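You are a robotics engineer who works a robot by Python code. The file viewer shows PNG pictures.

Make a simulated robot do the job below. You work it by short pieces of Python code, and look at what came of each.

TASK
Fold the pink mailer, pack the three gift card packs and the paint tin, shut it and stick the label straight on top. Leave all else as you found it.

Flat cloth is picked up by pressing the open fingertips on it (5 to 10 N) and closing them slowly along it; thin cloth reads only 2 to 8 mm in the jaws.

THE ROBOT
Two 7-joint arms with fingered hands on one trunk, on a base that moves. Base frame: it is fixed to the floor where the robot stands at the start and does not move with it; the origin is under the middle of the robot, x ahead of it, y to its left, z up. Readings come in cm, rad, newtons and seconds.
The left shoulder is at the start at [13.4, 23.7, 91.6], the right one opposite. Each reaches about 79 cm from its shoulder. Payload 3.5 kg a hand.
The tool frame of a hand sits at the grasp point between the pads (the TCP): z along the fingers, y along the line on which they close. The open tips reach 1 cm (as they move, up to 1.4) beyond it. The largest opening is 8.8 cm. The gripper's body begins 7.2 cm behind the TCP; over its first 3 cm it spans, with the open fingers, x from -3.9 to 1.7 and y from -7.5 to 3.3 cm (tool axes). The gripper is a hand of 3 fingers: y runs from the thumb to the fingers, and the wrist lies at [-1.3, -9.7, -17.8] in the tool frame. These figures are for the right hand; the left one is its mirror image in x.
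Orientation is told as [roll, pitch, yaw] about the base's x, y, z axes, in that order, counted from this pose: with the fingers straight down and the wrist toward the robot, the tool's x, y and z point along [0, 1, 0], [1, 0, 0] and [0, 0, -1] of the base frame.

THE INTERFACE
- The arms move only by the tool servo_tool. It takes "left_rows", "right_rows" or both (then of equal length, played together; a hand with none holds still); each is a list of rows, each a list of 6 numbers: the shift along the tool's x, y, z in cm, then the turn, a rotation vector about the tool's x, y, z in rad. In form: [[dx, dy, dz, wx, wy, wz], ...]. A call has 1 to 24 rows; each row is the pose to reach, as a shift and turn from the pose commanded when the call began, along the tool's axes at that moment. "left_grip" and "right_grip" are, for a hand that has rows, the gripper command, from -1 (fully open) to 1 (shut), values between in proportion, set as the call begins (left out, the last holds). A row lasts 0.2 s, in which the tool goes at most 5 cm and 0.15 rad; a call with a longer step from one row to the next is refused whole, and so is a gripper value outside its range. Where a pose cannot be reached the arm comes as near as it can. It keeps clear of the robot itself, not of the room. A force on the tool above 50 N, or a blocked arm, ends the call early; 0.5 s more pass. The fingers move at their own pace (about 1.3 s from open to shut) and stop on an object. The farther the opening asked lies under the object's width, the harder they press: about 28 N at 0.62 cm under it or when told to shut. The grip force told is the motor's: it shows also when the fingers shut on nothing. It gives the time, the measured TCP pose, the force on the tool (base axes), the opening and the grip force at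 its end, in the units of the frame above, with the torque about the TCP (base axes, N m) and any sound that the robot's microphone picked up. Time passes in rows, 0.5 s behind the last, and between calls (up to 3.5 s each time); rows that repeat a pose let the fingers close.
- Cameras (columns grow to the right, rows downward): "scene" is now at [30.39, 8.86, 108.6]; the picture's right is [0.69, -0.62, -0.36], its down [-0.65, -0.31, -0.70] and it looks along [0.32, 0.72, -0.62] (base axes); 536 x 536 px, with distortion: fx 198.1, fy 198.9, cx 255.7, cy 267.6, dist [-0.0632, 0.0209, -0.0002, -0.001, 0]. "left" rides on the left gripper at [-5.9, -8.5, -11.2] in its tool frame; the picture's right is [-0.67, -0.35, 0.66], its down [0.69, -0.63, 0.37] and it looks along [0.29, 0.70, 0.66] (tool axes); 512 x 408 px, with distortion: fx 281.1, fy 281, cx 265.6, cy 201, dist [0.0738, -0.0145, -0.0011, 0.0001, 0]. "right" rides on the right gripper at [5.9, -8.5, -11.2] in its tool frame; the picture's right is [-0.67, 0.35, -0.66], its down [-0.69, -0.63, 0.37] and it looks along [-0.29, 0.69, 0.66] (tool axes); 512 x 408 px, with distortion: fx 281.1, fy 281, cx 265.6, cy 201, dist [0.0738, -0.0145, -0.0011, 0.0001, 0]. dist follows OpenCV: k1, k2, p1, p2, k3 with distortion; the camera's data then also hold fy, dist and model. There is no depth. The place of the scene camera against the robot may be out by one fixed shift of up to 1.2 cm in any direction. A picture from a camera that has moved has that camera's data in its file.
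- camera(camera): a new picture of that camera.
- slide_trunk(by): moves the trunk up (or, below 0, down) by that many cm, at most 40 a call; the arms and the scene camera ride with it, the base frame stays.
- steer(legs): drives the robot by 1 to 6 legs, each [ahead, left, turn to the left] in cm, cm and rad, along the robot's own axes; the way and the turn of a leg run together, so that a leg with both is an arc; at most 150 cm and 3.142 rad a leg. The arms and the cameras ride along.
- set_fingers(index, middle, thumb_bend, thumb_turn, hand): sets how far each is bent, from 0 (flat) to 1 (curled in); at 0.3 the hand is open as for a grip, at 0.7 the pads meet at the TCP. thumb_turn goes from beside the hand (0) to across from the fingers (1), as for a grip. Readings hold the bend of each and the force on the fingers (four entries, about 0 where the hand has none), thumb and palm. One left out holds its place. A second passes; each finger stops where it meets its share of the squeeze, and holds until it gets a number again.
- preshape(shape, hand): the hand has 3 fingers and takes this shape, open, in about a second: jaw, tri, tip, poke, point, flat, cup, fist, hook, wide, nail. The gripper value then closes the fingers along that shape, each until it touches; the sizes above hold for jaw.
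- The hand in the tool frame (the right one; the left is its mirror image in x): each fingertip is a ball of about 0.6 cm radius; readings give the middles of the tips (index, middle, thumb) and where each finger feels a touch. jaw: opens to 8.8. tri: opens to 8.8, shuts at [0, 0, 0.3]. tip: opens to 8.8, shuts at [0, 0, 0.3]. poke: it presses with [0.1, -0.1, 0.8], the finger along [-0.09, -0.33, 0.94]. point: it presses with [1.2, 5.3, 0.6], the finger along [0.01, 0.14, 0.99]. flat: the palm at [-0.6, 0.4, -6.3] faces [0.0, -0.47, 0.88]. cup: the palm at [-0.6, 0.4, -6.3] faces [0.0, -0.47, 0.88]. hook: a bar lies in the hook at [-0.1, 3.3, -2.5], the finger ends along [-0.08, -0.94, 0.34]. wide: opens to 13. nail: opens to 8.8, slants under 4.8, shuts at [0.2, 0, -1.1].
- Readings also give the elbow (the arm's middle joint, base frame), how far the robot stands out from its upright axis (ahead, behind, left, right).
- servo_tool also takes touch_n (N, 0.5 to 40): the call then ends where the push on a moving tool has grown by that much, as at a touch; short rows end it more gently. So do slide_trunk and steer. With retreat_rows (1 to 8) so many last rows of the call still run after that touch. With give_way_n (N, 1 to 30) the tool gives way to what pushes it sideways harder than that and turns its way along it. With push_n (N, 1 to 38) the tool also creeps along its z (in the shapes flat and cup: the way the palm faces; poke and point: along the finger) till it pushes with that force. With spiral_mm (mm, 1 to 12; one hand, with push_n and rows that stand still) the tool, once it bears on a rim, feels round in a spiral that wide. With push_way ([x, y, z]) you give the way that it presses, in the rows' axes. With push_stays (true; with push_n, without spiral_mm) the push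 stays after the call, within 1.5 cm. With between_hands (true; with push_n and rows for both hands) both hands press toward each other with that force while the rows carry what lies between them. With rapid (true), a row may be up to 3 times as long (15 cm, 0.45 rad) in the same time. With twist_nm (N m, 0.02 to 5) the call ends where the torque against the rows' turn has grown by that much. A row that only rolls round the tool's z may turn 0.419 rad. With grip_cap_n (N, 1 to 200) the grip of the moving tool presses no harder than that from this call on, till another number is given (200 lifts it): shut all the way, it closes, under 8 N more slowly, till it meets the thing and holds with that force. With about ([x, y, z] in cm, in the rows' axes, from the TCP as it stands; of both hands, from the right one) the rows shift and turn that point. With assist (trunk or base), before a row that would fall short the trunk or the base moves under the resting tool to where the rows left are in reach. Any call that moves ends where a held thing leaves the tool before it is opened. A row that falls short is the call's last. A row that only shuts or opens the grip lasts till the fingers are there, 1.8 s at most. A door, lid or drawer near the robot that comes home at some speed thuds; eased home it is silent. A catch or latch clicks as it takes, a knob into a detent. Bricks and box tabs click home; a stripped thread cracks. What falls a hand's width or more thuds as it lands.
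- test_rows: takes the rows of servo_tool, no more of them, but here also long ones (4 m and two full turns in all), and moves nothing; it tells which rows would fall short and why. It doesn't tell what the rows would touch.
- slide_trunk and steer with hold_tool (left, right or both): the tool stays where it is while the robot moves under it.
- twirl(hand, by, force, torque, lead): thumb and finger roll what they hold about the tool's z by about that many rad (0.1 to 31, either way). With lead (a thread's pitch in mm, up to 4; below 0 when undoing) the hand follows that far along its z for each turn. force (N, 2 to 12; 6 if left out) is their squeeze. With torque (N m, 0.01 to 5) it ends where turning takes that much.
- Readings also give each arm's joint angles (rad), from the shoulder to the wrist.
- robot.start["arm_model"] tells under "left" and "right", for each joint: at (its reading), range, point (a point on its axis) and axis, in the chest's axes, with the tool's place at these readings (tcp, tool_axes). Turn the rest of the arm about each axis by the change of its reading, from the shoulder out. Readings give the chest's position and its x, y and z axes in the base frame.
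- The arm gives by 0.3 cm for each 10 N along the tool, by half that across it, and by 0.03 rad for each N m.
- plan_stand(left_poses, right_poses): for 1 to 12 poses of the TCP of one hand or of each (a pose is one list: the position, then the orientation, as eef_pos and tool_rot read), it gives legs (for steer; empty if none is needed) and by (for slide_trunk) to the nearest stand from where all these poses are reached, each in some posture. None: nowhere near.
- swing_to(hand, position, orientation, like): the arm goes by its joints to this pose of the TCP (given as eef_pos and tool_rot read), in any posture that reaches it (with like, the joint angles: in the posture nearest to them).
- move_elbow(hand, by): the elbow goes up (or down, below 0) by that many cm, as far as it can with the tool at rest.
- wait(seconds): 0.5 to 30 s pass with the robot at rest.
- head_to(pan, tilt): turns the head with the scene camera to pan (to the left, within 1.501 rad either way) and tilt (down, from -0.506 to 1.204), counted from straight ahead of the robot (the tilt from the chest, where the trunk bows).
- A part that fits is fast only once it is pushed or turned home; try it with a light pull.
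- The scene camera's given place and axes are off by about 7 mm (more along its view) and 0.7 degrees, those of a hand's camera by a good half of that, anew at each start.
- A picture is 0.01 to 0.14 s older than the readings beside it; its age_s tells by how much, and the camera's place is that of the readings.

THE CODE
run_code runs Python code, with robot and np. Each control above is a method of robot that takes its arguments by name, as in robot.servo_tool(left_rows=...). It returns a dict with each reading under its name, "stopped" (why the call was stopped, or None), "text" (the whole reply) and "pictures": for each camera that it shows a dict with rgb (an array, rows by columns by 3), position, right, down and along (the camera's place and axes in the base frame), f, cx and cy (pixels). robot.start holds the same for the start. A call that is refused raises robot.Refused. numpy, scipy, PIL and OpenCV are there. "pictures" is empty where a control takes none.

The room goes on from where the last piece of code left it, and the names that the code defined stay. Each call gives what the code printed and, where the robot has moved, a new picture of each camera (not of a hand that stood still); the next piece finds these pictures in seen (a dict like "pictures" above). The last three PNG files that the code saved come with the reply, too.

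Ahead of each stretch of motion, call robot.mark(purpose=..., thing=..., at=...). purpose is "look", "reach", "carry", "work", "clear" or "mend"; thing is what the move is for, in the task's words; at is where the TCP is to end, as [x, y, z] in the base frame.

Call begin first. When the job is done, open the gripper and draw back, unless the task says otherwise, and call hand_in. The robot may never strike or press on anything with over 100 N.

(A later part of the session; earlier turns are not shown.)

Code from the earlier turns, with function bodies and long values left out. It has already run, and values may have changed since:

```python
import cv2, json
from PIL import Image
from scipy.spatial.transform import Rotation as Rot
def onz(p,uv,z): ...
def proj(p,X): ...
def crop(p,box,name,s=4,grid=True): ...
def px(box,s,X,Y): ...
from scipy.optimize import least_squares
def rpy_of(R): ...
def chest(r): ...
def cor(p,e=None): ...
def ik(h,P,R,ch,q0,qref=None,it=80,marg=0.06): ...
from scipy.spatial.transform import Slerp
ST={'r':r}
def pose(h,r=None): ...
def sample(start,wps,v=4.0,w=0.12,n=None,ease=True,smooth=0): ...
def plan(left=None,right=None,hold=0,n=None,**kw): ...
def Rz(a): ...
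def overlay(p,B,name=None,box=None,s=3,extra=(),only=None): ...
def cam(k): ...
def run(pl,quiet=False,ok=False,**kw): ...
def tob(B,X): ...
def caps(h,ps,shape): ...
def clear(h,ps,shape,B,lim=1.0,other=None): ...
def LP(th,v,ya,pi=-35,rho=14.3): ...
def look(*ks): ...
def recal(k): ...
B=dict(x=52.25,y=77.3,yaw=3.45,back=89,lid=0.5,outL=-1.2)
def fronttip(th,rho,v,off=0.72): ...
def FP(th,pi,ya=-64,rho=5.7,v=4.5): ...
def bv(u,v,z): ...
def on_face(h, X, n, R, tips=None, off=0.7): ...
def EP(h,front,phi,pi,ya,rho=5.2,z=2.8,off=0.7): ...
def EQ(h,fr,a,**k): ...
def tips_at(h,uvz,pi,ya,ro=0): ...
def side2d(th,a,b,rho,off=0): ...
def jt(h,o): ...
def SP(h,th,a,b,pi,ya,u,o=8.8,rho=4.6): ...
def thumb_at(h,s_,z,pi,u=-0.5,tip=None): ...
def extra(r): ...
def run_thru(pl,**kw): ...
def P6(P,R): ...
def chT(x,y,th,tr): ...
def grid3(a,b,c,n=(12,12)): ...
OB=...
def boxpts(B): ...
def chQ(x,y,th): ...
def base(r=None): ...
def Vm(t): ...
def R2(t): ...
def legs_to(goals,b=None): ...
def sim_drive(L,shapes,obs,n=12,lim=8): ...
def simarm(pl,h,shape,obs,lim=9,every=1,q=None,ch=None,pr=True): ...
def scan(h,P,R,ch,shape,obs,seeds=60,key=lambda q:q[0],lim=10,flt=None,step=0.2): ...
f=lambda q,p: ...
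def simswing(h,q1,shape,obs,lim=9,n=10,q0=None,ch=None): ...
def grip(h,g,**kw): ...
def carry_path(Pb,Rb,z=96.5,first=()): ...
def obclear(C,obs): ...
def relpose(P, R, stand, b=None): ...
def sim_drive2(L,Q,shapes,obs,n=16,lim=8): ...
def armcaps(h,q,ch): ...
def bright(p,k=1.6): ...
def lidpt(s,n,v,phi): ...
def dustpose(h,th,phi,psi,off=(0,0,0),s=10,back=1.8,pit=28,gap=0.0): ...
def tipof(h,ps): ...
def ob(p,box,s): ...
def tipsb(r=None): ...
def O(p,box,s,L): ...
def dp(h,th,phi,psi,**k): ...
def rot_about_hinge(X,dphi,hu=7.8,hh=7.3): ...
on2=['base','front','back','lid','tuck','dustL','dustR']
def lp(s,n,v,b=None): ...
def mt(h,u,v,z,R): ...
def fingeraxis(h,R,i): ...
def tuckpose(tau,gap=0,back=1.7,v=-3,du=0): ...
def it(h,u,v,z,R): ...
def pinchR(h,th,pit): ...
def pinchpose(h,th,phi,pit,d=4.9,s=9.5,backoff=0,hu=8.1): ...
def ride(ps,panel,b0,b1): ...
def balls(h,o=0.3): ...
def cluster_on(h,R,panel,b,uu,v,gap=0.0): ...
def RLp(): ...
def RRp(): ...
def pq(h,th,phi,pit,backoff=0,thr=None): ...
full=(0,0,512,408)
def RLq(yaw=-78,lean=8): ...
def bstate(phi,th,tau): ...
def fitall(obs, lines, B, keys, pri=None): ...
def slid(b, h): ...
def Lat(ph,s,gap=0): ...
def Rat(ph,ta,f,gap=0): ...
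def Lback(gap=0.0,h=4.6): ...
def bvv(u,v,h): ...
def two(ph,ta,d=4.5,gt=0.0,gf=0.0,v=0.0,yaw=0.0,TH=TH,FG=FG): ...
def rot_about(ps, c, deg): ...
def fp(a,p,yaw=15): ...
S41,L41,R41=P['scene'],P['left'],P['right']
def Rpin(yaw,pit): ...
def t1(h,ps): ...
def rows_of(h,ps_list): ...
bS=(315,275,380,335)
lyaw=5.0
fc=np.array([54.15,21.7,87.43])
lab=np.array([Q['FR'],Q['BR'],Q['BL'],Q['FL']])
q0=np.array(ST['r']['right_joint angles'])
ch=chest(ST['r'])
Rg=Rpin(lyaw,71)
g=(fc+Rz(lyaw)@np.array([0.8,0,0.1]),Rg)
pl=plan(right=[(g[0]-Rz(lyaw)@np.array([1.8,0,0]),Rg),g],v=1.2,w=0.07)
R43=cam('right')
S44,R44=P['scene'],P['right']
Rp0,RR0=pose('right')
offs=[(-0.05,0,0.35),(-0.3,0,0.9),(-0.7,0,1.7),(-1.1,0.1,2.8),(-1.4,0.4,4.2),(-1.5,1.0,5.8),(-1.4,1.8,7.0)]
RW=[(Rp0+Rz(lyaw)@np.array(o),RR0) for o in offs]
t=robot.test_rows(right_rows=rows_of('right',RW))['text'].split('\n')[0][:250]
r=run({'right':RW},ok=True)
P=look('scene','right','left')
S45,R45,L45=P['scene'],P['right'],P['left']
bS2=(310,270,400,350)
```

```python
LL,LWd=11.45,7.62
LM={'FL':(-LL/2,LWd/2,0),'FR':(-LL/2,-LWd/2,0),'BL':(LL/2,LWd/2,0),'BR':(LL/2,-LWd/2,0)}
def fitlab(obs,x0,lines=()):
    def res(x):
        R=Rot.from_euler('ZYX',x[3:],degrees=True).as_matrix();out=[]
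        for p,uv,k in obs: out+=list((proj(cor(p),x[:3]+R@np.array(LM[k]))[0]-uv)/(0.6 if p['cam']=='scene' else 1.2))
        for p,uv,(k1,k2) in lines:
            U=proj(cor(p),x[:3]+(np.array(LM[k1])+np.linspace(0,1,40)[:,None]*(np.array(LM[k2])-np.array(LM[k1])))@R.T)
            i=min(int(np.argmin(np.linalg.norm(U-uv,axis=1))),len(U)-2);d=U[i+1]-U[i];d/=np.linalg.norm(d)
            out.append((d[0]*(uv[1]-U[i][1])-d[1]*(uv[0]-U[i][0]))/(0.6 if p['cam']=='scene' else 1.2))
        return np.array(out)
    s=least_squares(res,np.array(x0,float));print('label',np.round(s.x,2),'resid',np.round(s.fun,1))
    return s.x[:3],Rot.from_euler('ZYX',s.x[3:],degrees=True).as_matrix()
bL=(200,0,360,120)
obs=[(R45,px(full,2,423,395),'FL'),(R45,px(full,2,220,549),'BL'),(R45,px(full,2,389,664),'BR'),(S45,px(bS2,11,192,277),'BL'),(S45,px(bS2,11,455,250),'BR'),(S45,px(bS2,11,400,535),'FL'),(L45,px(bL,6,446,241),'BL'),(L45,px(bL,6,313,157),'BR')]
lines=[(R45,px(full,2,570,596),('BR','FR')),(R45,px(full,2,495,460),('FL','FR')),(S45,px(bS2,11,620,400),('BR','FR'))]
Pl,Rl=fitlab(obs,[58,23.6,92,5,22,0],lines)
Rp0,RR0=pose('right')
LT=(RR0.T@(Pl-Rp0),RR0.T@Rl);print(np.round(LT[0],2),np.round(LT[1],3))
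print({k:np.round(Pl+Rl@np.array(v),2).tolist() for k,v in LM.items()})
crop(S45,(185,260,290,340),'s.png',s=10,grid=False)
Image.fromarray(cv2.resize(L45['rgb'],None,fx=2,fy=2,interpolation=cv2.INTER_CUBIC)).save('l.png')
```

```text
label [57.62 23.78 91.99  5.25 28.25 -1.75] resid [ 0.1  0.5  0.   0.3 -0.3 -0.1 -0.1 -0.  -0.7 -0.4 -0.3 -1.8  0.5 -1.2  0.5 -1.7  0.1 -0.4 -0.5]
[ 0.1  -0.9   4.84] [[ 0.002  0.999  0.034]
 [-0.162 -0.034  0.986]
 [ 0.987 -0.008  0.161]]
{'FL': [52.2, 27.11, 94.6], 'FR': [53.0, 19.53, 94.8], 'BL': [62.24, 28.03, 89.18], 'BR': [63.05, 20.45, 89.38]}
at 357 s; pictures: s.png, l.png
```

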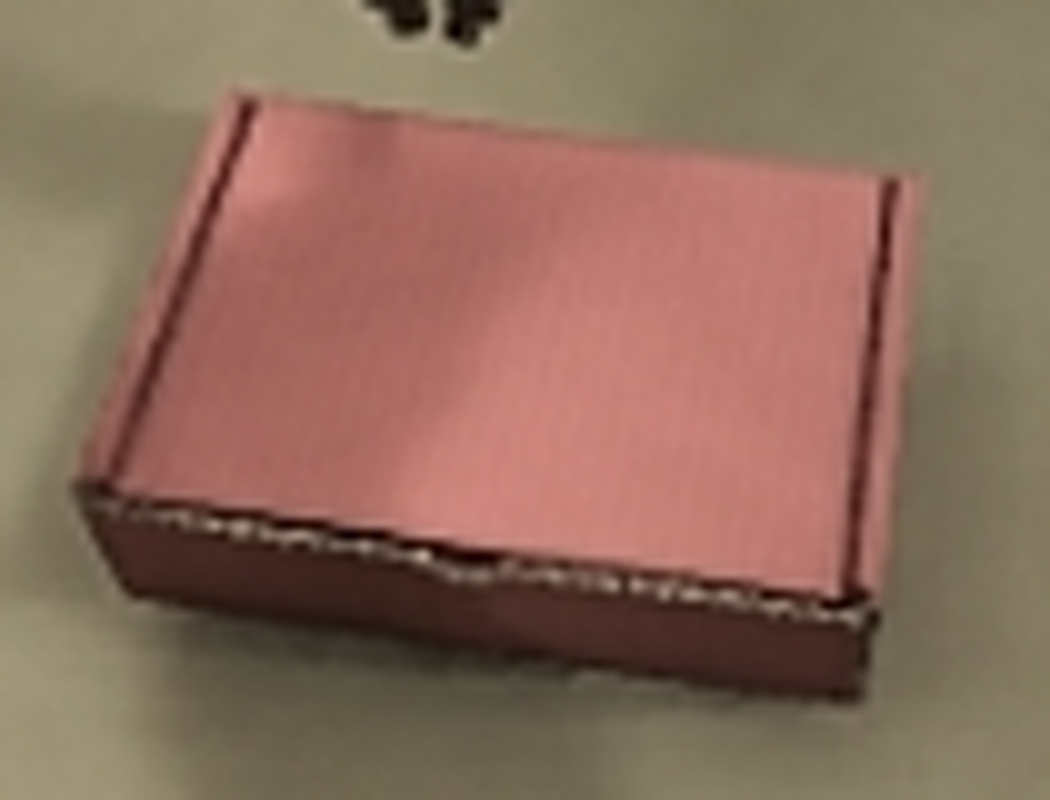

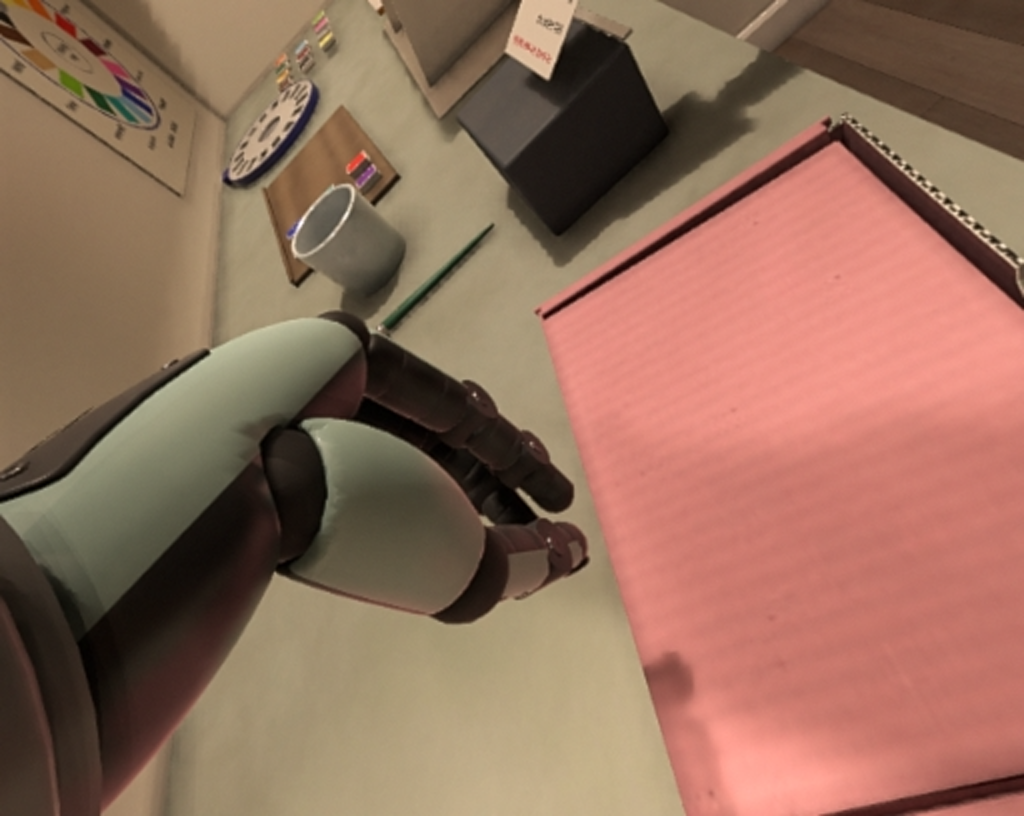

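```python
bB=(185,260,290,340)
def fitrect(obs,lines,x0):
    def M(x): 
        a,b=x[5]/2,x[6]/2;R=Rot.from_euler('ZY',x[3:5],degrees=True).as_matrix()
        return {k:x[:3]+R@np.array(v) for k,v in {'FL':(-a,b,0),'FR':(-a,-b,0),'BL':(a,b,0),'BR':(a,-b,0)}.items()}
    def res(x):
        m=M(x);out=[]
        for p,uv,k in obs: out+=list((proj(cor(p),m[k])[0]-uv)/(0.6 if p['cam']=='scene' else 1.2))
        for p,uv,(k1,k2) in lines:
            U=proj(cor(p),m[k1]+np.linspace(0,1,60)[:,None]*(m[k2]-m[k1]))
            i=min(int(np.argmin(np.linalg.norm(U-uv,axis=1))),len(U)-2);d=U[i+1]-U[i];d/=np.linalg.norm(d)
            out.append((d[0]*(uv[1]-U[i][1])-d[1]*(uv[0]-U[i][0]))/(0.6 if p['cam']=='scene' else 1.2))
        return np.array(out)
    s=least_squares(res,np.array(x0,float),loss='soft_l1');print('lid',np.round(s.x,2),'resid',np.round(s.fun,1));return s.x,M(s.x)
oS=[(S45,px(bB,10,256,98),'BL'),(S45,px(bB,10,886,178),'BR'),(S45,px(bB,10,843,592),'FR'),(S45,px(bB,10,122,484),'FL')]
oL=[(L45,px(full,2,545,319),'BR'),(L45,px(full,2,838,140),'FR')]
lL=[(L45,px(full,2,640,650),('BL','BR')),(L45,px(full,2,685,812),('BL','BR')),(L45,px(full,2,1020,312),('FL','FR')),(L45,px(full,2,830,810),('FL','BL')),(L45,px(full,2,1020,772),('FL','BL'))]
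oR=[(R41,px(full,2,200,224),'FL'),(R41,px(full,2,555,133),'BL'),(R41,px(full,2,803,553),'BR')]
x0=[64.6,55.5,87.5,-8.8,0,15,21.6]
xl,ML=fitrect(oS+oL,lL,x0)
fitrect(oS+oL+oR,lL,x0)
for nm,o in (('scene',oS),):
    X={k:onz(cor(p),uv,xl[2])[0] for p,uv,k in o};d=X['BL']+X['FL']-X['BR']-X['FR'];d2=X['BL']+X['BR']-X['FL']-X['FR']
    print(nm,np.round(sum(X.values())/4,2),np.degrees(np.arctan2(-d[0],d[1])),np.degrees(np.arctan2(d2[1],d2[0])))
a=onz(cor(L45),px(full,2,545,319),xl[2])[0];c=onz(cor(L45),px(full,2,685,812),xl[2])[0];print('left hinge yaw',np.degrees(np.arctan2(-(c-a)[0],(c-a)[1])))
print('touch z of lid earlier', 80.3+6.95)
```

```text
lid [64.64 55.57 87.09 -8.93 -1.16 15.05 21.74] resid [ 1.2 -0.8  0.9 -0.6 -0.3  0.  -0.6 -0.1 -0.3  0.2  0.   0.   0.1 -0.9  0.1 -0.3  0.3]
lid [64.63 55.57 87.13 -8.89 -1.78 15.03 21.71] resid [ 1.2 -1.1  0.9 -0.9 -0.4  0.1 -0.4  0.1 -0.6 -0.4  0.   0.3 -0.4 -0.7 -1.3 -0.2 -0.2 -0.1  0.3 -0.7  0.3 -0.7 -0.3]
scene [64.57 55.63 87.09] -8.798143066391521 -7.692327777818395
left hinge yaw -9.225360473040608
touch z of lid earlier 87.25
at 357 s; pictures: none, as the robot has not moved
```

```python
B.update(x=64.6,y=55.55,yaw=-8.9,z=80.2,lid=91.0,tuck=85)
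LIDC=np.array([64.63,55.57,87.17]);LYAW=-8.9
def lidpt(u,v=0,h=0): return LIDC+Rz(LYAW)@np.array([u,v,h+u*np.tan(np.radians(1.5))])
def place_pose(tilt,gap,LT,rel=0.0):
    # label tilted nose down by tilt, far edge gap above its place; rel: extra hand pitch about the pinch line
    Rl=Rz(LYAW)@Rot.from_euler('y',tilt,degrees=True).as_matrix()
    Pl=lidpt(LL/2,0,gap)-Rl@np.array([LL/2,0,0])
    R=Rl@LT[1].T;P=Pl-R@LT[0]
    if rel:
        c=P+R@np.array([0,-0.05,0.3]);Qr=Rot.from_rotvec(Rz(LYAW)@np.array([0,1,0])*np.radians(rel)).as_matrix();P=c+Qr@(P-c);R=Qr@R
    return (P,R)
def labpts(ps,LT): return {k:ps[0]+ps[1]@(LT[0]+LT[1]@np.array(v)) for k,v in LM.items()}
for tilt,rel in ((28,0),(24,0),(22,0),(20,0),(20,5),(18,8),(16,12),(14,16)):
    pp=place_pose(tilt,0,LT,rel)
    back=(pp[0]+bvv(-2.2,0,0),pp[1])
    print(tilt,rel,np.round(tob(B,pp[0]),1),np.round(rpy_of(pp[1]),2),[c for c in clear('right',pp,0.1,B,1.5)],'open',clear('right',pp,1.3,B,1.0),'back',clear('right',back,1.3,B,1.0))
pre=place_pose(25,1.5,LT)
Rp0,RR0=pose('right');sl=Slerp([0,1],Rot.from_matrix(np.array([RR0,pre[1]])))
pl=plan(right=[(np.array([54.5,30,96.]),sl(0.2).as_matrix()),(pre[0]+np.array([-1.5,-8,2.0]),sl(0.8).as_matrix()),pre],v=3.8,w=0.1,smooth=1)
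for i,ps in enumerate(pl['right']): print(i,np.round(ps[0],1),round(min(v[2] for v in labpts(ps,LT).values()),1),clear('right',ps,0.1,B,1.5,other=caps('left',pose('left'),0.4)))
simarm(pl,'right',0.1,OB,lim=4,every=3)
print(robot.test_rows(right_rows=rows_of('right',pl['right']+[place_pose(22,0,LT),place_pose(18,0,LT,8),(place_pose(18,0,LT,8)[0]+bvv(-2.5,0,0),place_pose(18,0,LT,8)[1])]))['text'].split('\n')[0][:250])
```

```text
28 0 [-3.6 -0.1 12.2] [ 0.09 -1.24 -0.26] [] open [] back []
24 0 [-3.9 -0.1 11.5] [ 0.12 -1.31 -0.29] [] open [] back []
22 0 [-4.1 -0.1 11.2] [ 0.14 -1.35 -0.31] [('thumb1', 'front', 1.2), ('thumb1', 'lid', 1.4), ('thumb1', 'tuck', 1.5)] open [('thumb1', 'front', 1.0)] back []
20 0 [-4.2 -0.1 10.9] [ 0.17 -1.38 -0.33] [('thumb1', 'front', 0.8), ('thumb1', 'lid', 1.0), ('thumb1', 'tuck', 1.0), ('thumb2', 'front', 1.4)] open [('thumb1', 'front', 0.6), ('thumb1', 'lid', 0.7), ('thumb1', 'tuck', 0.8)] back []
20 5 [-4.2 -0.1 10.9] [ 0.11 -1.29 -0.28] [('thumb1', 'front', 1.1), ('thumb1', 'lid', 1.4), ('thumb1', 'tuck', 1.4)] open [('thumb1', 'front', 0.9)] back []
18 8 [-4.3 -0.1 10.5] [ 0.1  -1.28 -0.27] [('thumb1', 'front', 0.9), ('thumb1', 'lid', 1.2), ('thumb1', 'tuck', 1.2), ('thumb2', 'front', 1.5)] open [('thumb1', 'front', 0.7), ('thumb1', 'lid', 1.0)] back []
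16 12 [-4.4 -0.1 10.2] [ 0.09 -1.24 -0.26] [('thumb1', 'front', 0.7), ('thumb1', 'lid', 1.1), ('thumb1', 'tuck', 1.1), ('thumb2', 'front', 1.3), ('thumb2', 'lid', 1.5)] open [('thumb1', 'front', 0.5), ('thumb1', 'lid', 0.9), ('thumb1', 'tuck', 0.9)] back []
14 16 [-4.5 -0.1  9.9] [ 0.08 -1.21 -0.25] [('thumb1', 'front', 0.6), ('thumb1', 'lid', 1.0), ('thumb1', 'tuck', 1.0), ('thumb2', 'front', 1.2), ('thumb2', 'lid', 1.3), ('thumb2', 'tuck', 1.3)] open [('thumb1', 'front', 0.4), ('thumb1', 'lid', 0.8), ('thumb1', 'tuck', 0.8), ('thumb2', 'front', 1.0), ('thumb2', 'lid', 0.9)] back []
0 [53.7 25.6 94.9] 89.8 []
1 [54.3 28.8 95.5] 90.4 []
2 [55.2 32.4 95.8] 90.8 []
3 [56.1 36.1 95.8] 90.8 []
4 [57.1 39.7 95.7] 90.8 []
5 [58.  43.4 95.6] 90.7 []
6 [59.  47.  95.3] 90.6 []
7 [59.7 50.7 94.7] 90.0 []
8 [60.4 53.8 94. ] 89.4 []
9 [60.8 56.1 93.4] 88.8 []
0 [53.7 25.6 94.9] err 0.0 q [-0.18  1.01 -0.78  2.16 -1.39 -1.25  2.56] elb [ 17.   3. 104.] {}
3 [56.1 36.1 95.8] err 0.0 q [-0.02  0.63 -0.92  2.12 -1.34 -1.27  2.16] elb [20. 11. 95.] {}
6 [59.  47.  95.3] err 0.0 q [ 0.12  0.22 -1.01  1.82 -1.38 -1.38  2.04] elb [25. 23. 91.] {}
9 [60.8 56.1 93.4] err 0.0 q [ 0.23 -0.11 -1.01  1.39 -1.45 -1.52  2.18] elb [27. 33. 92.] {}
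every row is in reach
at 357 s; pictures: scene
```

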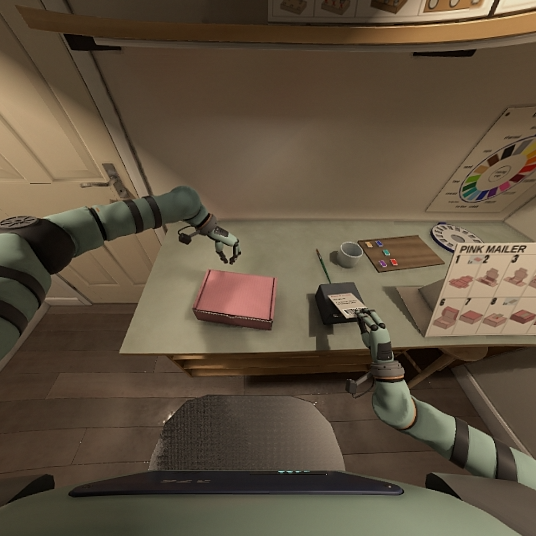

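```python
robot.mark(purpose='carry',thing='label',at=[float(x) for x in pre[0]])
r=run({'right':pl['right']},ok=True)
P=look('scene','right','left')
S46,R46,L46=P['scene'],P['right'],P['left']
lp=labpts(pose('right'),LT);lab=np.array([lp[k] for k in('FR','BR','BL','FL')])
tgt=np.array([lidpt(a*LL/2,b_*LWd/2) for a,b_ in((-1,-1),(1,-1),(1,1),(-1,1))])
overlay(R46,B,'r.png',s=2,only=['lid'],extra=[lab])
overlay(L46,B,'l.png',s=2,only=['lid'],extra=[lab])
overlay(S46,B,'s.png',box=bB,s=10,only=['lid'],extra=[lab])
```

```text
t 359.2 stopped None
right pos [61.03, 56.21, 93.34] rot [0.101, -1.297, -0.268] F [-0.6, -0.3, -0.3] open 0.03 gf 9.3 ff [5.6, 2.5, 0.0, 0.0, 8.0, 0.0]
   q [0.253, -0.087, -1.044, 1.395, -1.395, -1.573, 2.187] elbow [28.42, 33.18, 91.93] tips [[0.47, 0.32, 0.32], [-0.93, 0.41, 0.33], [0.13, -0.5, 0.21]] T [-0.03, 0.02, -0.01]
  | right joints allow a turn about the tool's z of: [0.0, -4.363]
   miss right [ 0.249  0.13  -0.07 ] 0.2
at 359 s; pictures: scene, right, r.png, l.png, s.png
```

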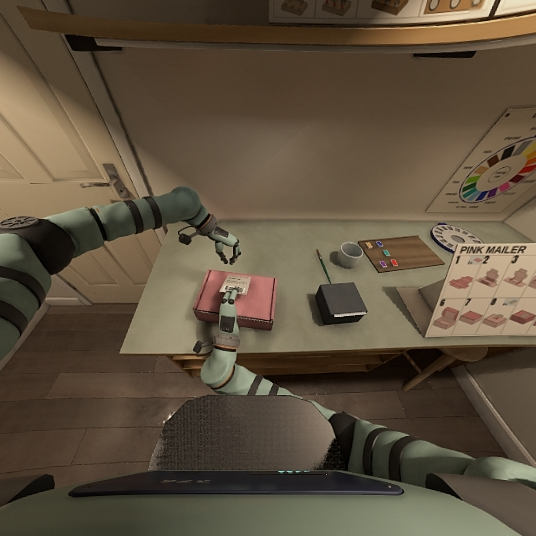

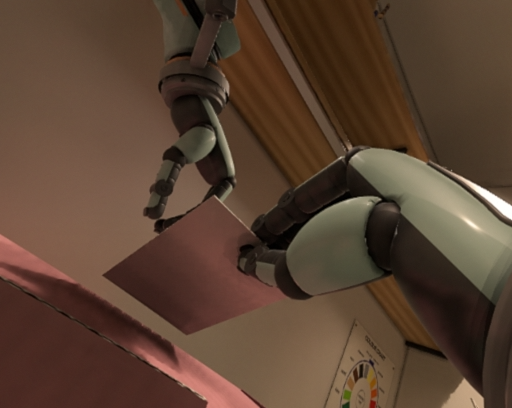

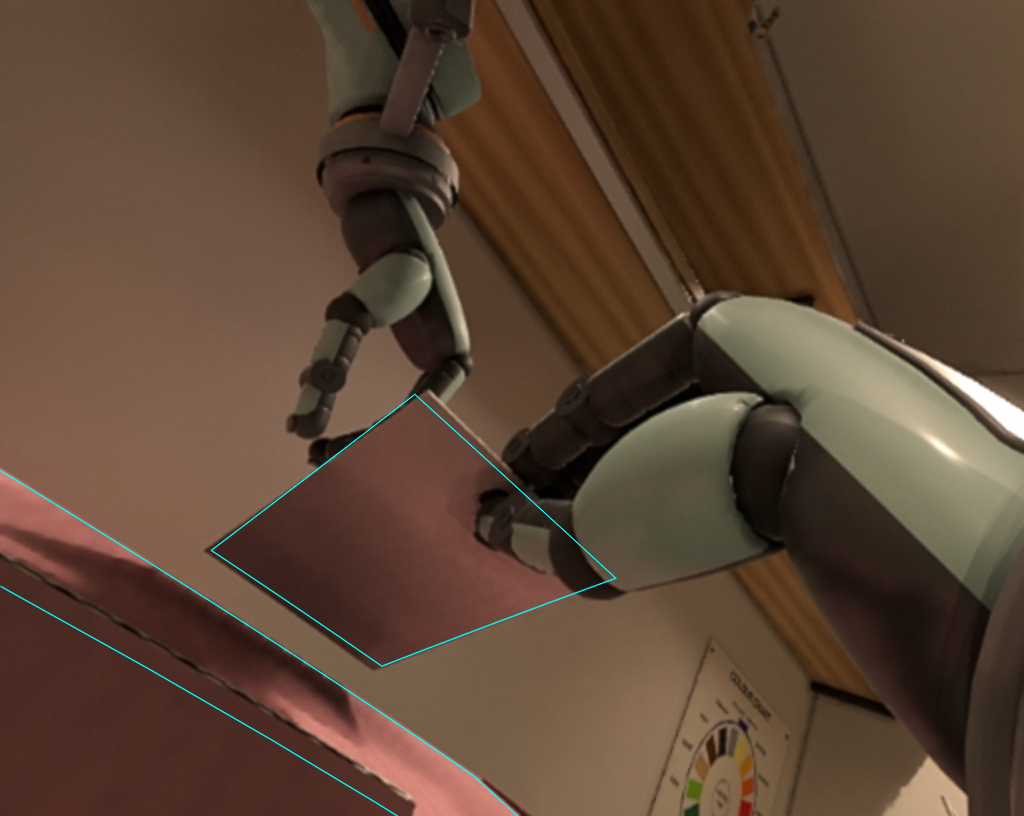

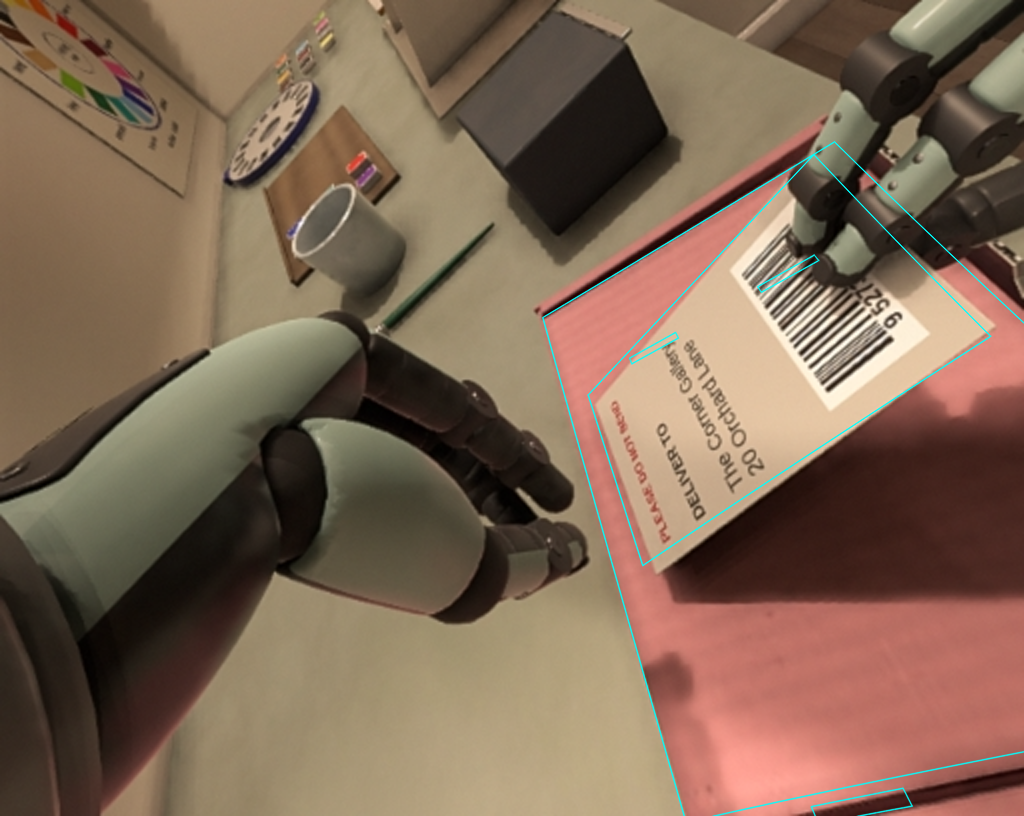

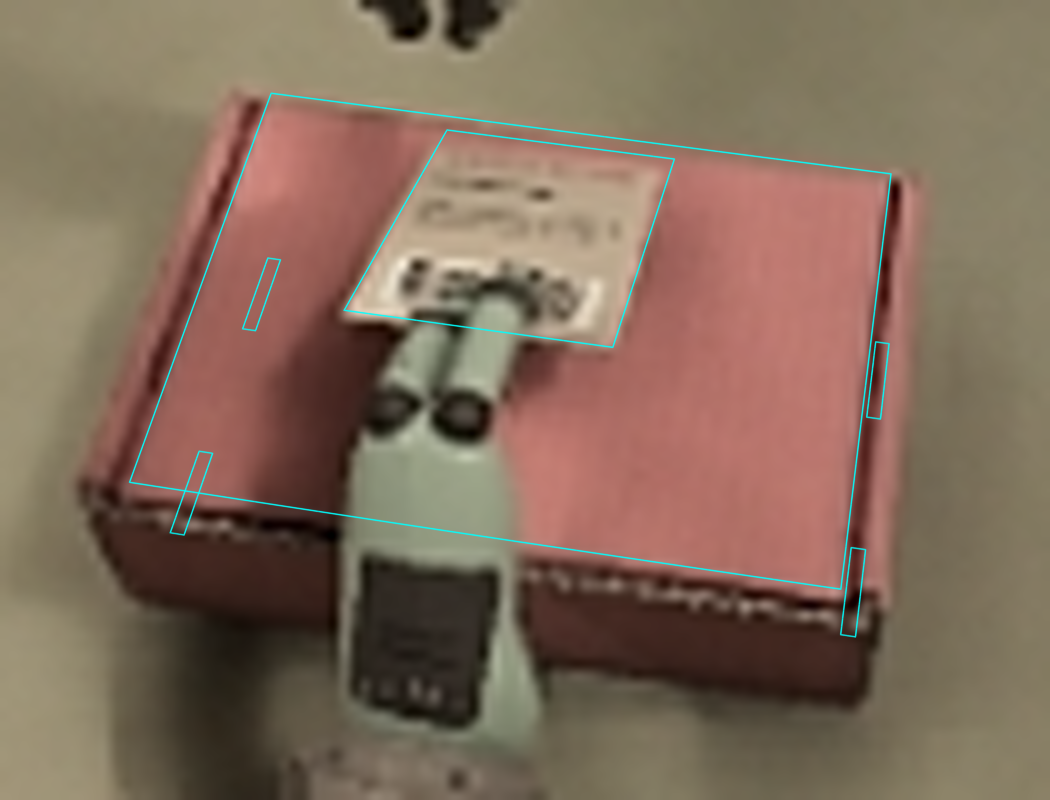

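```python
obs=[(R46,px(full,2,430,389),'FL'),(R46,px(full,2,205,550),'BL'),(R46,px(full,2,374,669),'BR'),
(L46,px(full,2,657,573),'BL'),(L46,px(full,2,596,402),'BR'),(L46,px(full,2,997,326),'FL'),
(S46,px(bB,10,438,138),'BL'),(S46,px(bB,10,670,166),'BR'),(S46,px(bB,10,338,320),'FL'),(S46,px(bB,10,608,354),'FR')]
lines=[(R46,px(full,2,566,598),('BR','FR')),(R46,px(full,2,500,458),('FL','FR')),(L46,px(full,2,790,198),('BR','FR')),(L46,px(full,2,940,272),('FL','FR'))]
Pl,Rl=fitlab(obs,[65,55.6,91,-9,25,0],lines)
Rp0,RR0=pose('right')
LT=(RR0.T@(Pl-Rp0),RR0.T@Rl);print(np.round(LT[0],2),np.round(LT[1],3))
def lidc(X): return Rz(-LYAW)@(X-LIDC)
print({k:np.round(lidc(v),2).tolist() for k,v in labpts((Rp0,RR0),LT).items()})
for cams in ((L46,),(R46,),(S46,)):
    fitlab([o for o in obs if any(o[0] is c for c in cams)],[65,55.6,91,-9,25,0],[o for o in lines if any(o[0] is c for c in cams)])
lp=labpts(pose('right'),LT);lab=np.array([lp[k] for k in('FR','BR','BL','FL')])
overlay(L46,B,'l.png',s=2,only=['lid'],extra=[lab])
```

```text
label [65.22 55.77 91.11 -7.12 26.3   2.38] resid [-2.5 -0.8 -0.7 -1.4 -0.9  1.2 -1.3 -1.3  0.7 -0.5  1.2 -0.6 -0.3 -0.2 -1.   0.6  0.7 -1.4  0.8 -0.3 -0.8 -1.6  3.8 -0.7]
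[ 0.22 -1.02  4.65] [[ 0.029  1.     0.004]
 [-0.187  0.002  0.982]
 [ 0.982 -0.03   0.187]]
{'FL': [-4.62, 3.94, 6.62], 'FR': [-4.53, -3.68, 6.33], 'BL': [5.64, 4.26, 1.54], 'BR': [5.73, -3.36, 1.26]}
label [65.19 55.62 90.67 -5.74 24.04  3.1 ] resid [-0.6 -1.1  0.6  1.2  0.9 -0.1  0.7  0.8]
label [65.24 55.65 91.2  -6.75 26.91  1.05] resid [ 0.   0.2 -0.2 -0.3  0.3  0.3  0.2 -0. ]
label [64.92 55.74 91.44 -8.43 25.34 -0.4 ] resid [ 0.2  0.1 -0.2 -0.1 -0.1 -0.1  0.1  0.1]
at 359 s; pictures: l.png
```

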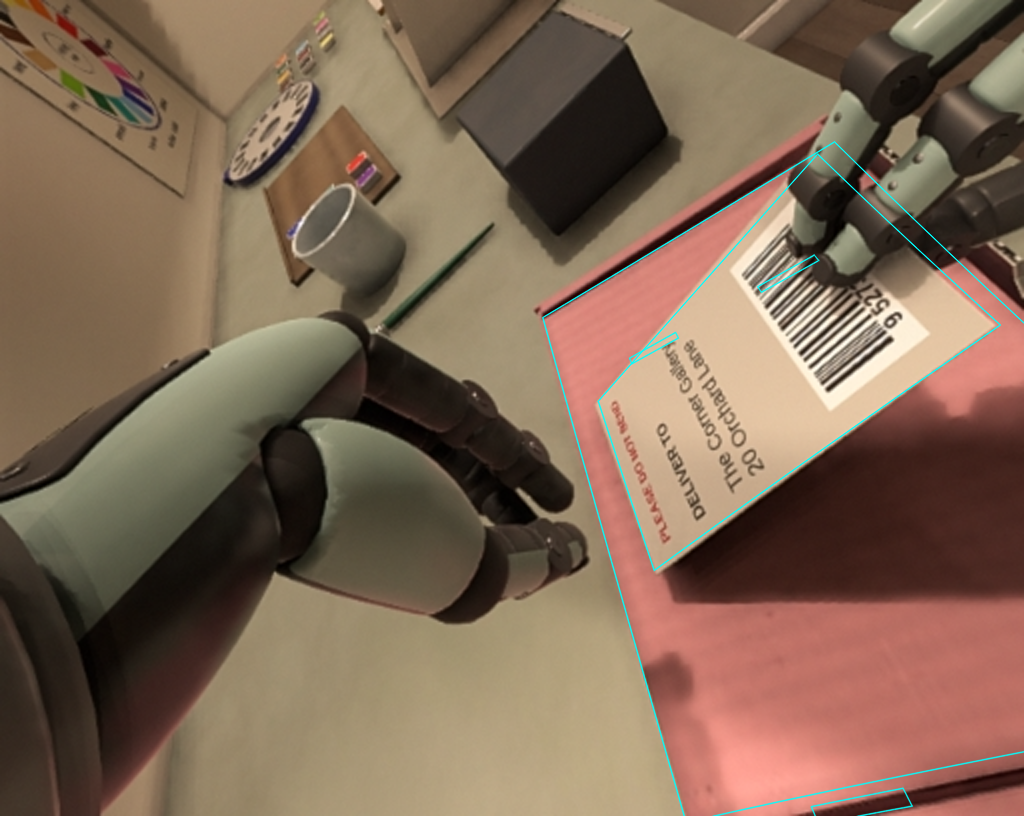

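```python
p1=place_pose(25,0.6,LT);p2=place_pose(24,0.0,LT);p3=place_pose(21.5,0.0,LT,2.5)
RW=[p1,p2,p3]
for ps in RW: print(np.round(lidc(ps[0]),2),np.round(rpy_of(ps[1]),3),clear('right',ps,0.1,B,1.5))
t=robot.test_rows(right_rows=rows_of('right',RW))['text'].split('\n')[0][:250];print(t)
assert 'every row' in t
robot.mark(purpose='carry',thing='label',at=[float(x) for x in p3[0]])
r=run({'right':RW},ok=True)
P=look('scene','right','left')
S47,R47,L47=P['scene'],P['right'],P['left']
Rl=Rz(LYAW)@Rot.from_euler('y',21.5,degrees=True).as_matrix();Pl=lidpt(LL/2)-Rl@np.array([LL/2,0,0])
lab=np.array([Pl+Rl@np.array(LM[k]) for k in('FR','BR','BL','FL')])
overlay(R47,B,'r.png',s=2,only=['lid'],extra=[lab])
Image.fromarray(cv2.resize(L47['rgb'],None,fx=2,fy=2,interpolation=cv2.INTER_CUBIC)).save('l.png')
overlay(S47,B,'s.png',box=bB,s=10,only=['lid'],extra=[lab])
```

```text
[-3.73 -0.08  5.31] [-0.038 -1.322 -0.147] []
[-3.81 -0.08  4.54] [-0.038 -1.34  -0.147] []
[-3.98 -0.08  4.13] [-0.038 -1.34  -0.147] [('thumb1', 'front', 1.2), ('thumb1', 'lid', 1.3), ('thumb1', 'tuck', 1.4)]
every row is in reach
t 360.8 stopped None
right pos [60.68, 55.87, 91.47] rot [-0.036, -1.343, -0.151] F [-0.1, -1.0, -0.6] open 0.03 gf 8.9 ff [5.7, 2.3, 0.1, 0.1, 8.0, 0.1]
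   q [0.298, -0.072, -1.103, 1.293, -1.344, -1.695, 2.285] elbow [29.21, 32.69, 92.51] tips [[0.47, 0.32, 0.32], [-0.93, 0.41, 0.33], [0.13, -0.5, 0.21]] T [-0.02, -0.03, -0.03]
  | right joints allow a turn about the tool's z of: [0.0, -4.363]
   miss right [-0.002 -0.239  0.166] 0.2
at 361 s; pictures: scene, right, r.png, l.png, s.png
```

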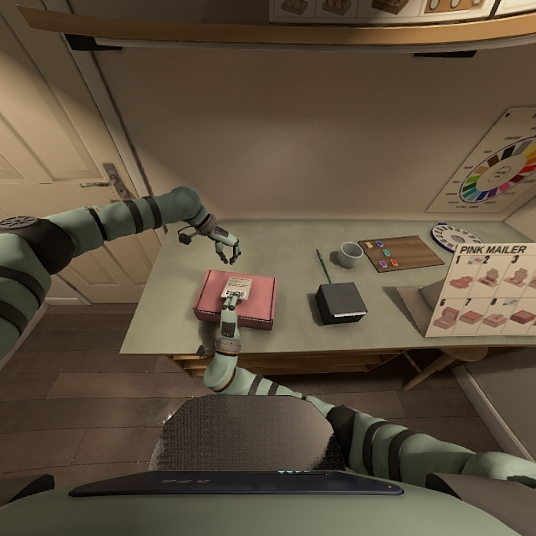

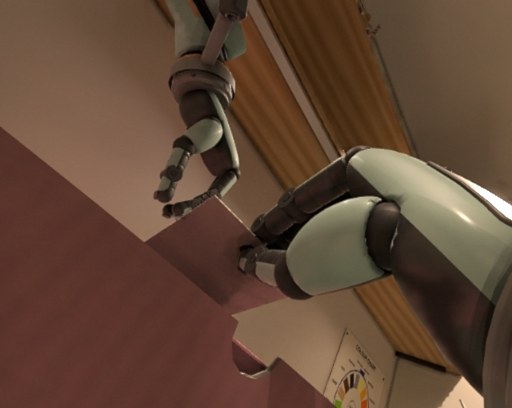

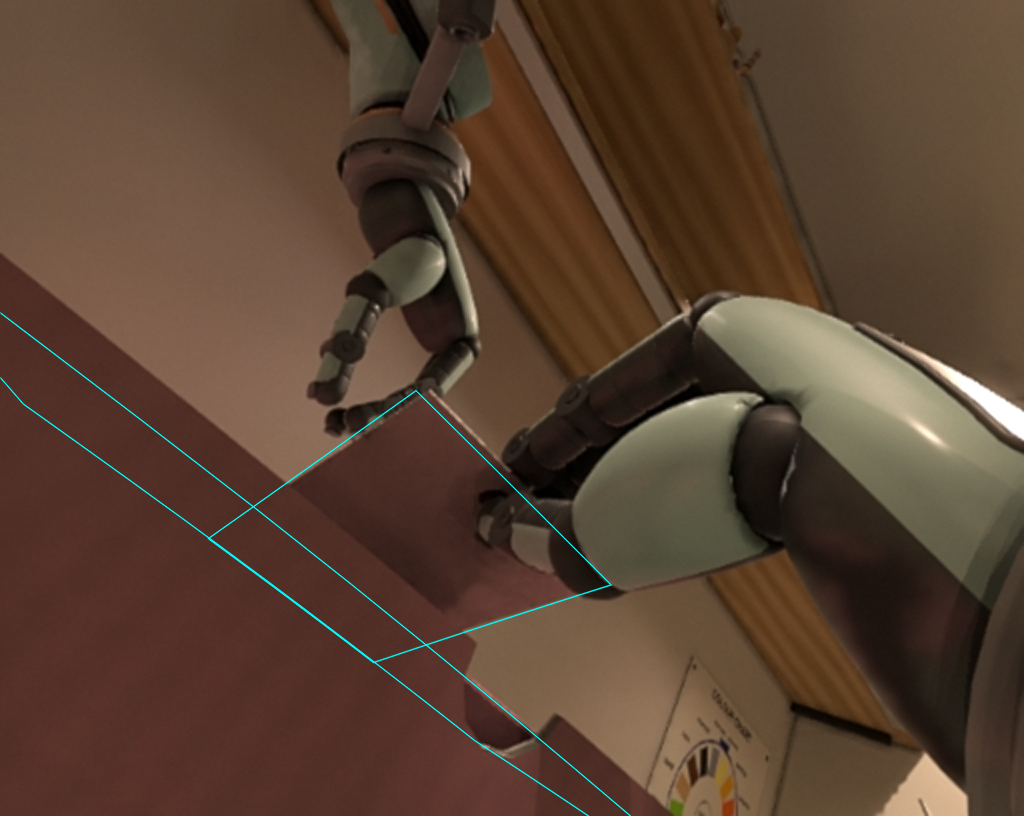

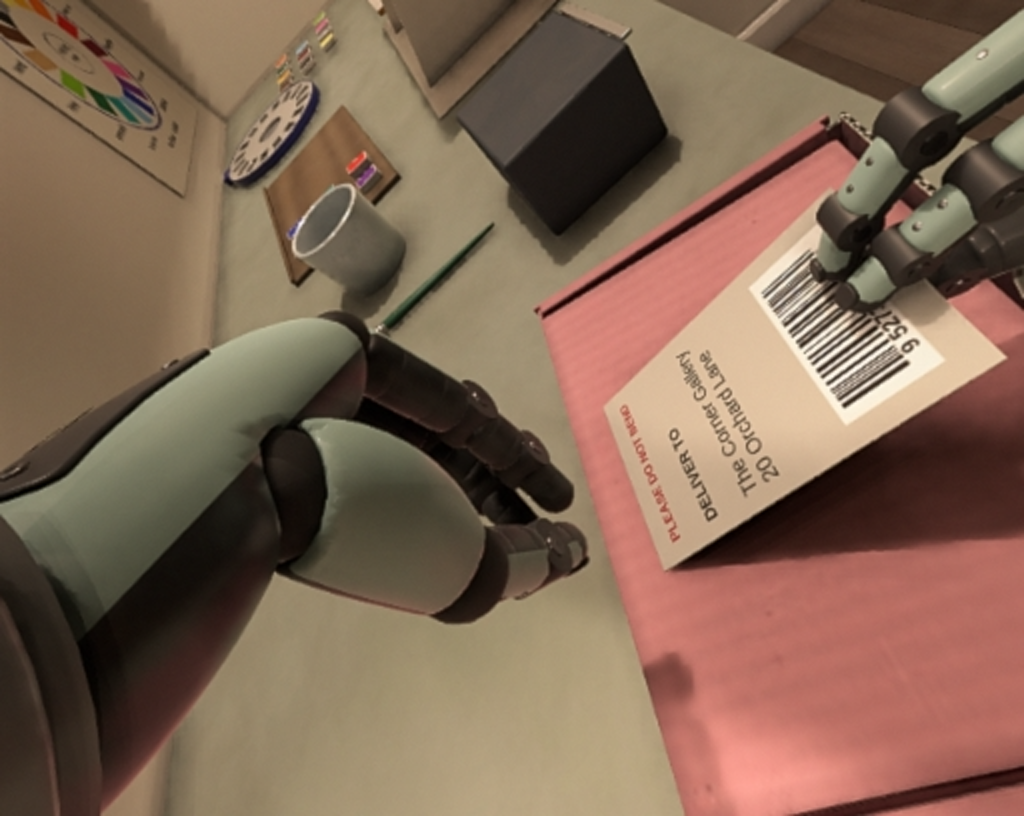

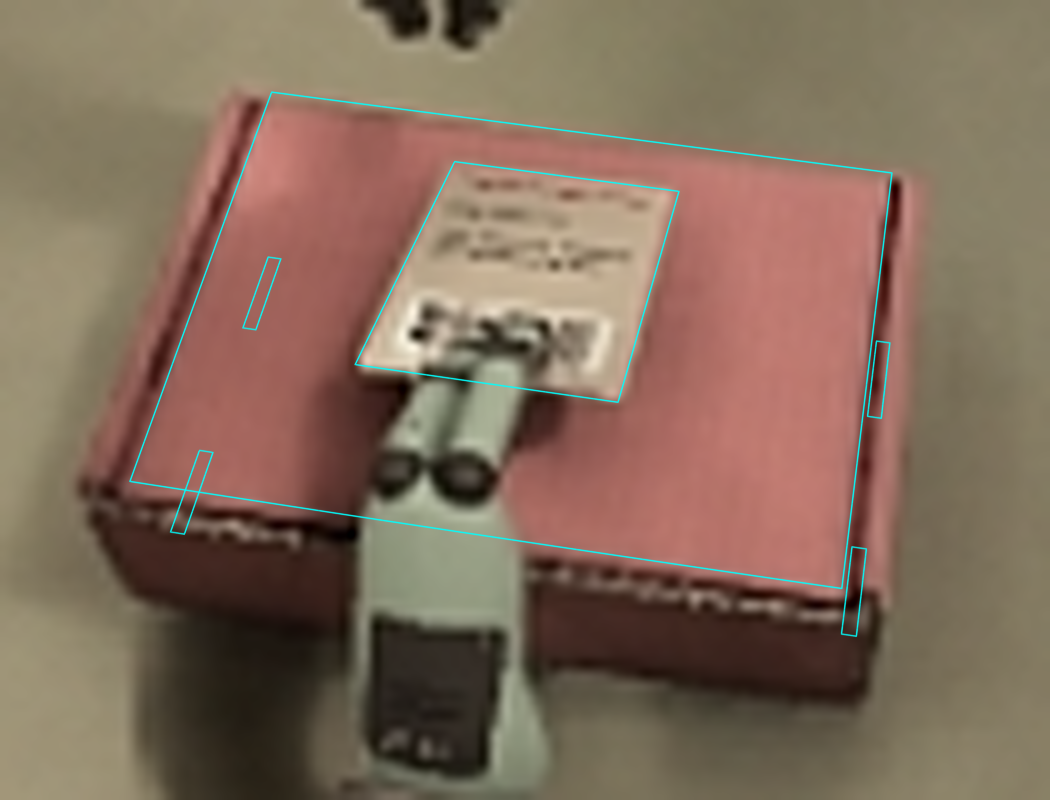

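```python
from scipy.ndimage import map_coordinates, gaussian_filter
def edge(p,a,b,chan,w=3.0,n=40):
    # sub-pixel edge between image points a and b, found on the given colour mix
    img=gaussian_filter(p['rgb'].astype(float)@np.array(chan,float),0.6)
    a=np.array(a,float);b=np.array(b,float);d=(b-a)/np.linalg.norm(b-a);nn=np.array([-d[1],d[0]]);out=[]
    ts=np.arange(-w,w+.01,0.1)
    for s in np.linspace(0.06,0.94,n):
        c=a+s*(b-a);Pn=c+ts[:,None]*nn
        v=map_coordinates(img,[Pn[:,1],Pn[:,0]],order=1);gr=np.abs(np.gradient(v));gr=np.maximum(gr-0.4*gr.max(),0)
        out.append(c+nn*(gr@ts/gr.sum()))
    return np.array(out)
def line3(p,U,zf):
    q=cor(p);X=onz(q,U,zf);X=np.array([lidc(x) for x in X]);c=X.mean(0);v=np.linalg.svd((X-c)[:,:2])[2][0]
    ang=np.degrees(np.arctan2(v[1],v[0]));ang=(ang+45)%90-45
    return np.round(c[:2],2),round(float(ang),2),round(float(np.std((X-c)[:,:2]@np.array([-v[1],v[0]]))),3)
GR=(-1,1,0)
print('label far edge',line3(L47,edge(L47,px(full,2,604,408),px(full,2,665,570),GR),87.38))
print('hinge edge',line3(L47,edge(L47,px(full,2,546,325),px(full,2,684,810),GR),87.38))
print('scene far edge',line3(S47,edge(S47,px(bB,10,452,165),px(bB,10,680,193),GR,w=1.5),87.38))
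print('scene hinge',line3(S47,edge(S47,px(bB,10,262,99),px(bB,10,880,177),GR,w=1.5),87.38))
obs=[(R47,px(full,2,430,388),'FL'),(L47,px(full,2,665,570),'BL'),(L47,px(full,2,604,408),'BR'),(L47,px(full,2,1006,357),'FL'),(L47,px(full,2,832,187),'FR'),
(S47,px(bB,10,452,165),'BL'),(S47,px(bB,10,680,193),'BR'),(S47,px(bB,10,352,372),'FL'),(S47,px(bB,10,618,406),'FR')]
Pl,Rl=fitlab(obs,[65,55.6,89,-9,22,0],[(R47,px(full,2,290,483),('FL','BL')),(R47,px(full,2,470,630),('FR','BR'))])
print({k:np.round(lidc(Pl+Rl@np.array(v)),2).tolist() for k,v in LM.items()})
```

```text
label far edge (array([5.81, 0.48]), 1.64, 0.006)
hinge edge (array([7.56, 2.38]), 0.54, 0.007)
scene far edge (array([ 5.62, -0.04]), 1.63, 0.032)
scene hinge (array([7.34, 0.18]), 0.33, 0.016)
label [65.   55.48 89.5  -7.35 21.96  0.89] resid [-1.4  0.7  0.3 -0.7  1.1 -0.8 -0.  -1.2  0.5  0.2 -0.4 -0.5 -0.8 -0.5  1.2 -1.3  1.  -1.2 -1.1 -0.2]
{'FL': [-5.01, 3.64, 4.52], 'FR': [-4.84, -3.98, 4.41], 'BL': [5.61, 3.92, 0.24], 'BR': [5.77, -3.7, 0.13]}
at 361 s; pictures: none, as the robot has not moved
```

```python
Rp0,RR0=pose('right');Lp0,LR0=pose('left')
c=lidpt(5.7,0.1);Qz=Rz(-1.25)
pc=(c+Qz@(Rp0-c),Qz@RR0)
LYAW=-8.5
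Ltouch=(lidpt(4.6,0.0,0)+np.array([0,0,0.03+1.75*np.tan(np.radians(22))+0.65+0.25]),LR0)
print('Ltouch',np.round(Ltouch[0],2),np.round(Lp0,2))
for pth in ([(-1,0,0),(-2.2,0,0),(-3.6,0,0.1),(-5,-0.3,0.6)],[(-1,0,0),(-2.2,0,0),(-3.6,0,0.1),(-4.5,-1,1.0),(-5,-4,2.5),(-5,-8,4),(-5,-12,5)]):
    RW=[pc]+[(pc[0]+Rz(LYAW)@np.array(o),pc[1]) for o in pth]
    print(robot.test_rows(right_rows=rows_of('right',RW))['text'].split('\n')[0][:300])
print(clear('left',Ltouch,0.4,B,0.3,other=caps('right',pc,1.3)))
```

```text
Ltouch [69.18 54.89 88.93] [71.53 58.43 94.29]
every row is in reach
every row is in reach
[]
at 361 s; pictures: scene
```

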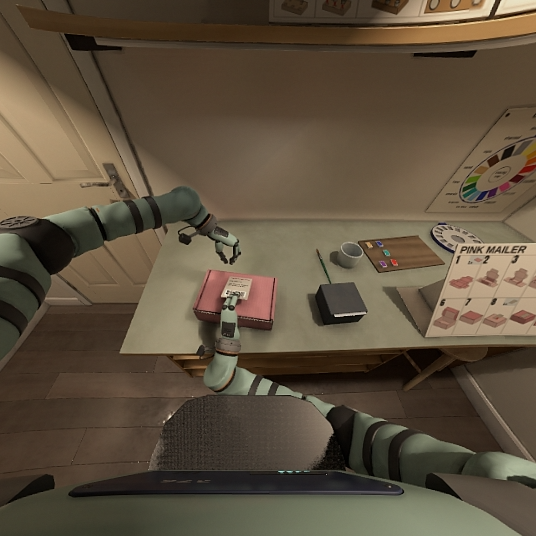

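```python
Lpre=(Ltouch[0]-0.7*LR0[:,2],LR0)
LW=sample((Lp0,LR0),[(Lpre[0]+np.array([0.4,0.6,1.8]),LR0),Lpre],n=4,smooth=1)
RW=sample((Rp0,RR0),[pc],n=2)+[pc]*2
robot.mark(purpose='reach',thing='far end of the label',at=[float(x) for x in Lpre[0]])
r=run({'left':LW,'right':RW},ok=True)
P=look('scene','right','left')
S48,R48,L48=P['scene'],P['right'],P['left']
Image.fromarray(cv2.resize(L48['rgb'],None,fx=2,fy=2,interpolation=cv2.INTER_CUBIC)).save('l.png')
crop(S48,bB,'s.png',s=10,grid=False)
print('scene far edge',line3(S48,edge(S48,px(bB,10,452,165),px(bB,10,680,193),GR,w=1.5),87.38))
```

```text
t 362.6 stopped None
left pos [69.31, 55.0, 89.94] rot [-0.138, 0.024, -1.496] F [-0.3, 0.1, -0.5] open 0.45 gf 0.0 ff [0.2, 0.1, 0.0, 0.0, 0.0, 0.1]
   q [1.319, 0.628, -1.414, 1.227, 2.314, -1.047, -0.564] elbow [52.05, 83.68, 116.17] tips [[-0.6, 0.69, 0.31], [0.92, 0.64, 0.3], [-0.01, -0.76, 0.19]] T [0.0, -0.03, 0.0]
right pos [60.61, 56.22, 91.39] rot [-0.036, -1.342, -0.169] F [1.1, 0.2, -1.3] open 0.03 gf 9.3 ff [5.6, 2.2, 0.0, 0.1, 7.7, 0.1]
   q [0.332, -0.082, -1.129, 1.265, -1.279, -1.758, 2.3] elbow [29.97, 33.26, 92.69] tips [[0.47, 0.32, 0.32], [-0.93, 0.41, 0.33], [0.13, -0.5, 0.21]] T [0.02, 0.0, -0.01]
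  | left joints allow a turn about the tool's z of: [0.698, -0.524] | right joints allow a turn about the tool's z of: [0.0, -4.189]
   miss left [0.033 0.119 0.319] 0.0
   miss right [-0.096  0.141 -0.08 ] 0.2
scene far edge (array([ 5.59, -0.09]), 0.25, 0.24)
at 363 s; pictures: scene, right, left, l.png, s.png
```

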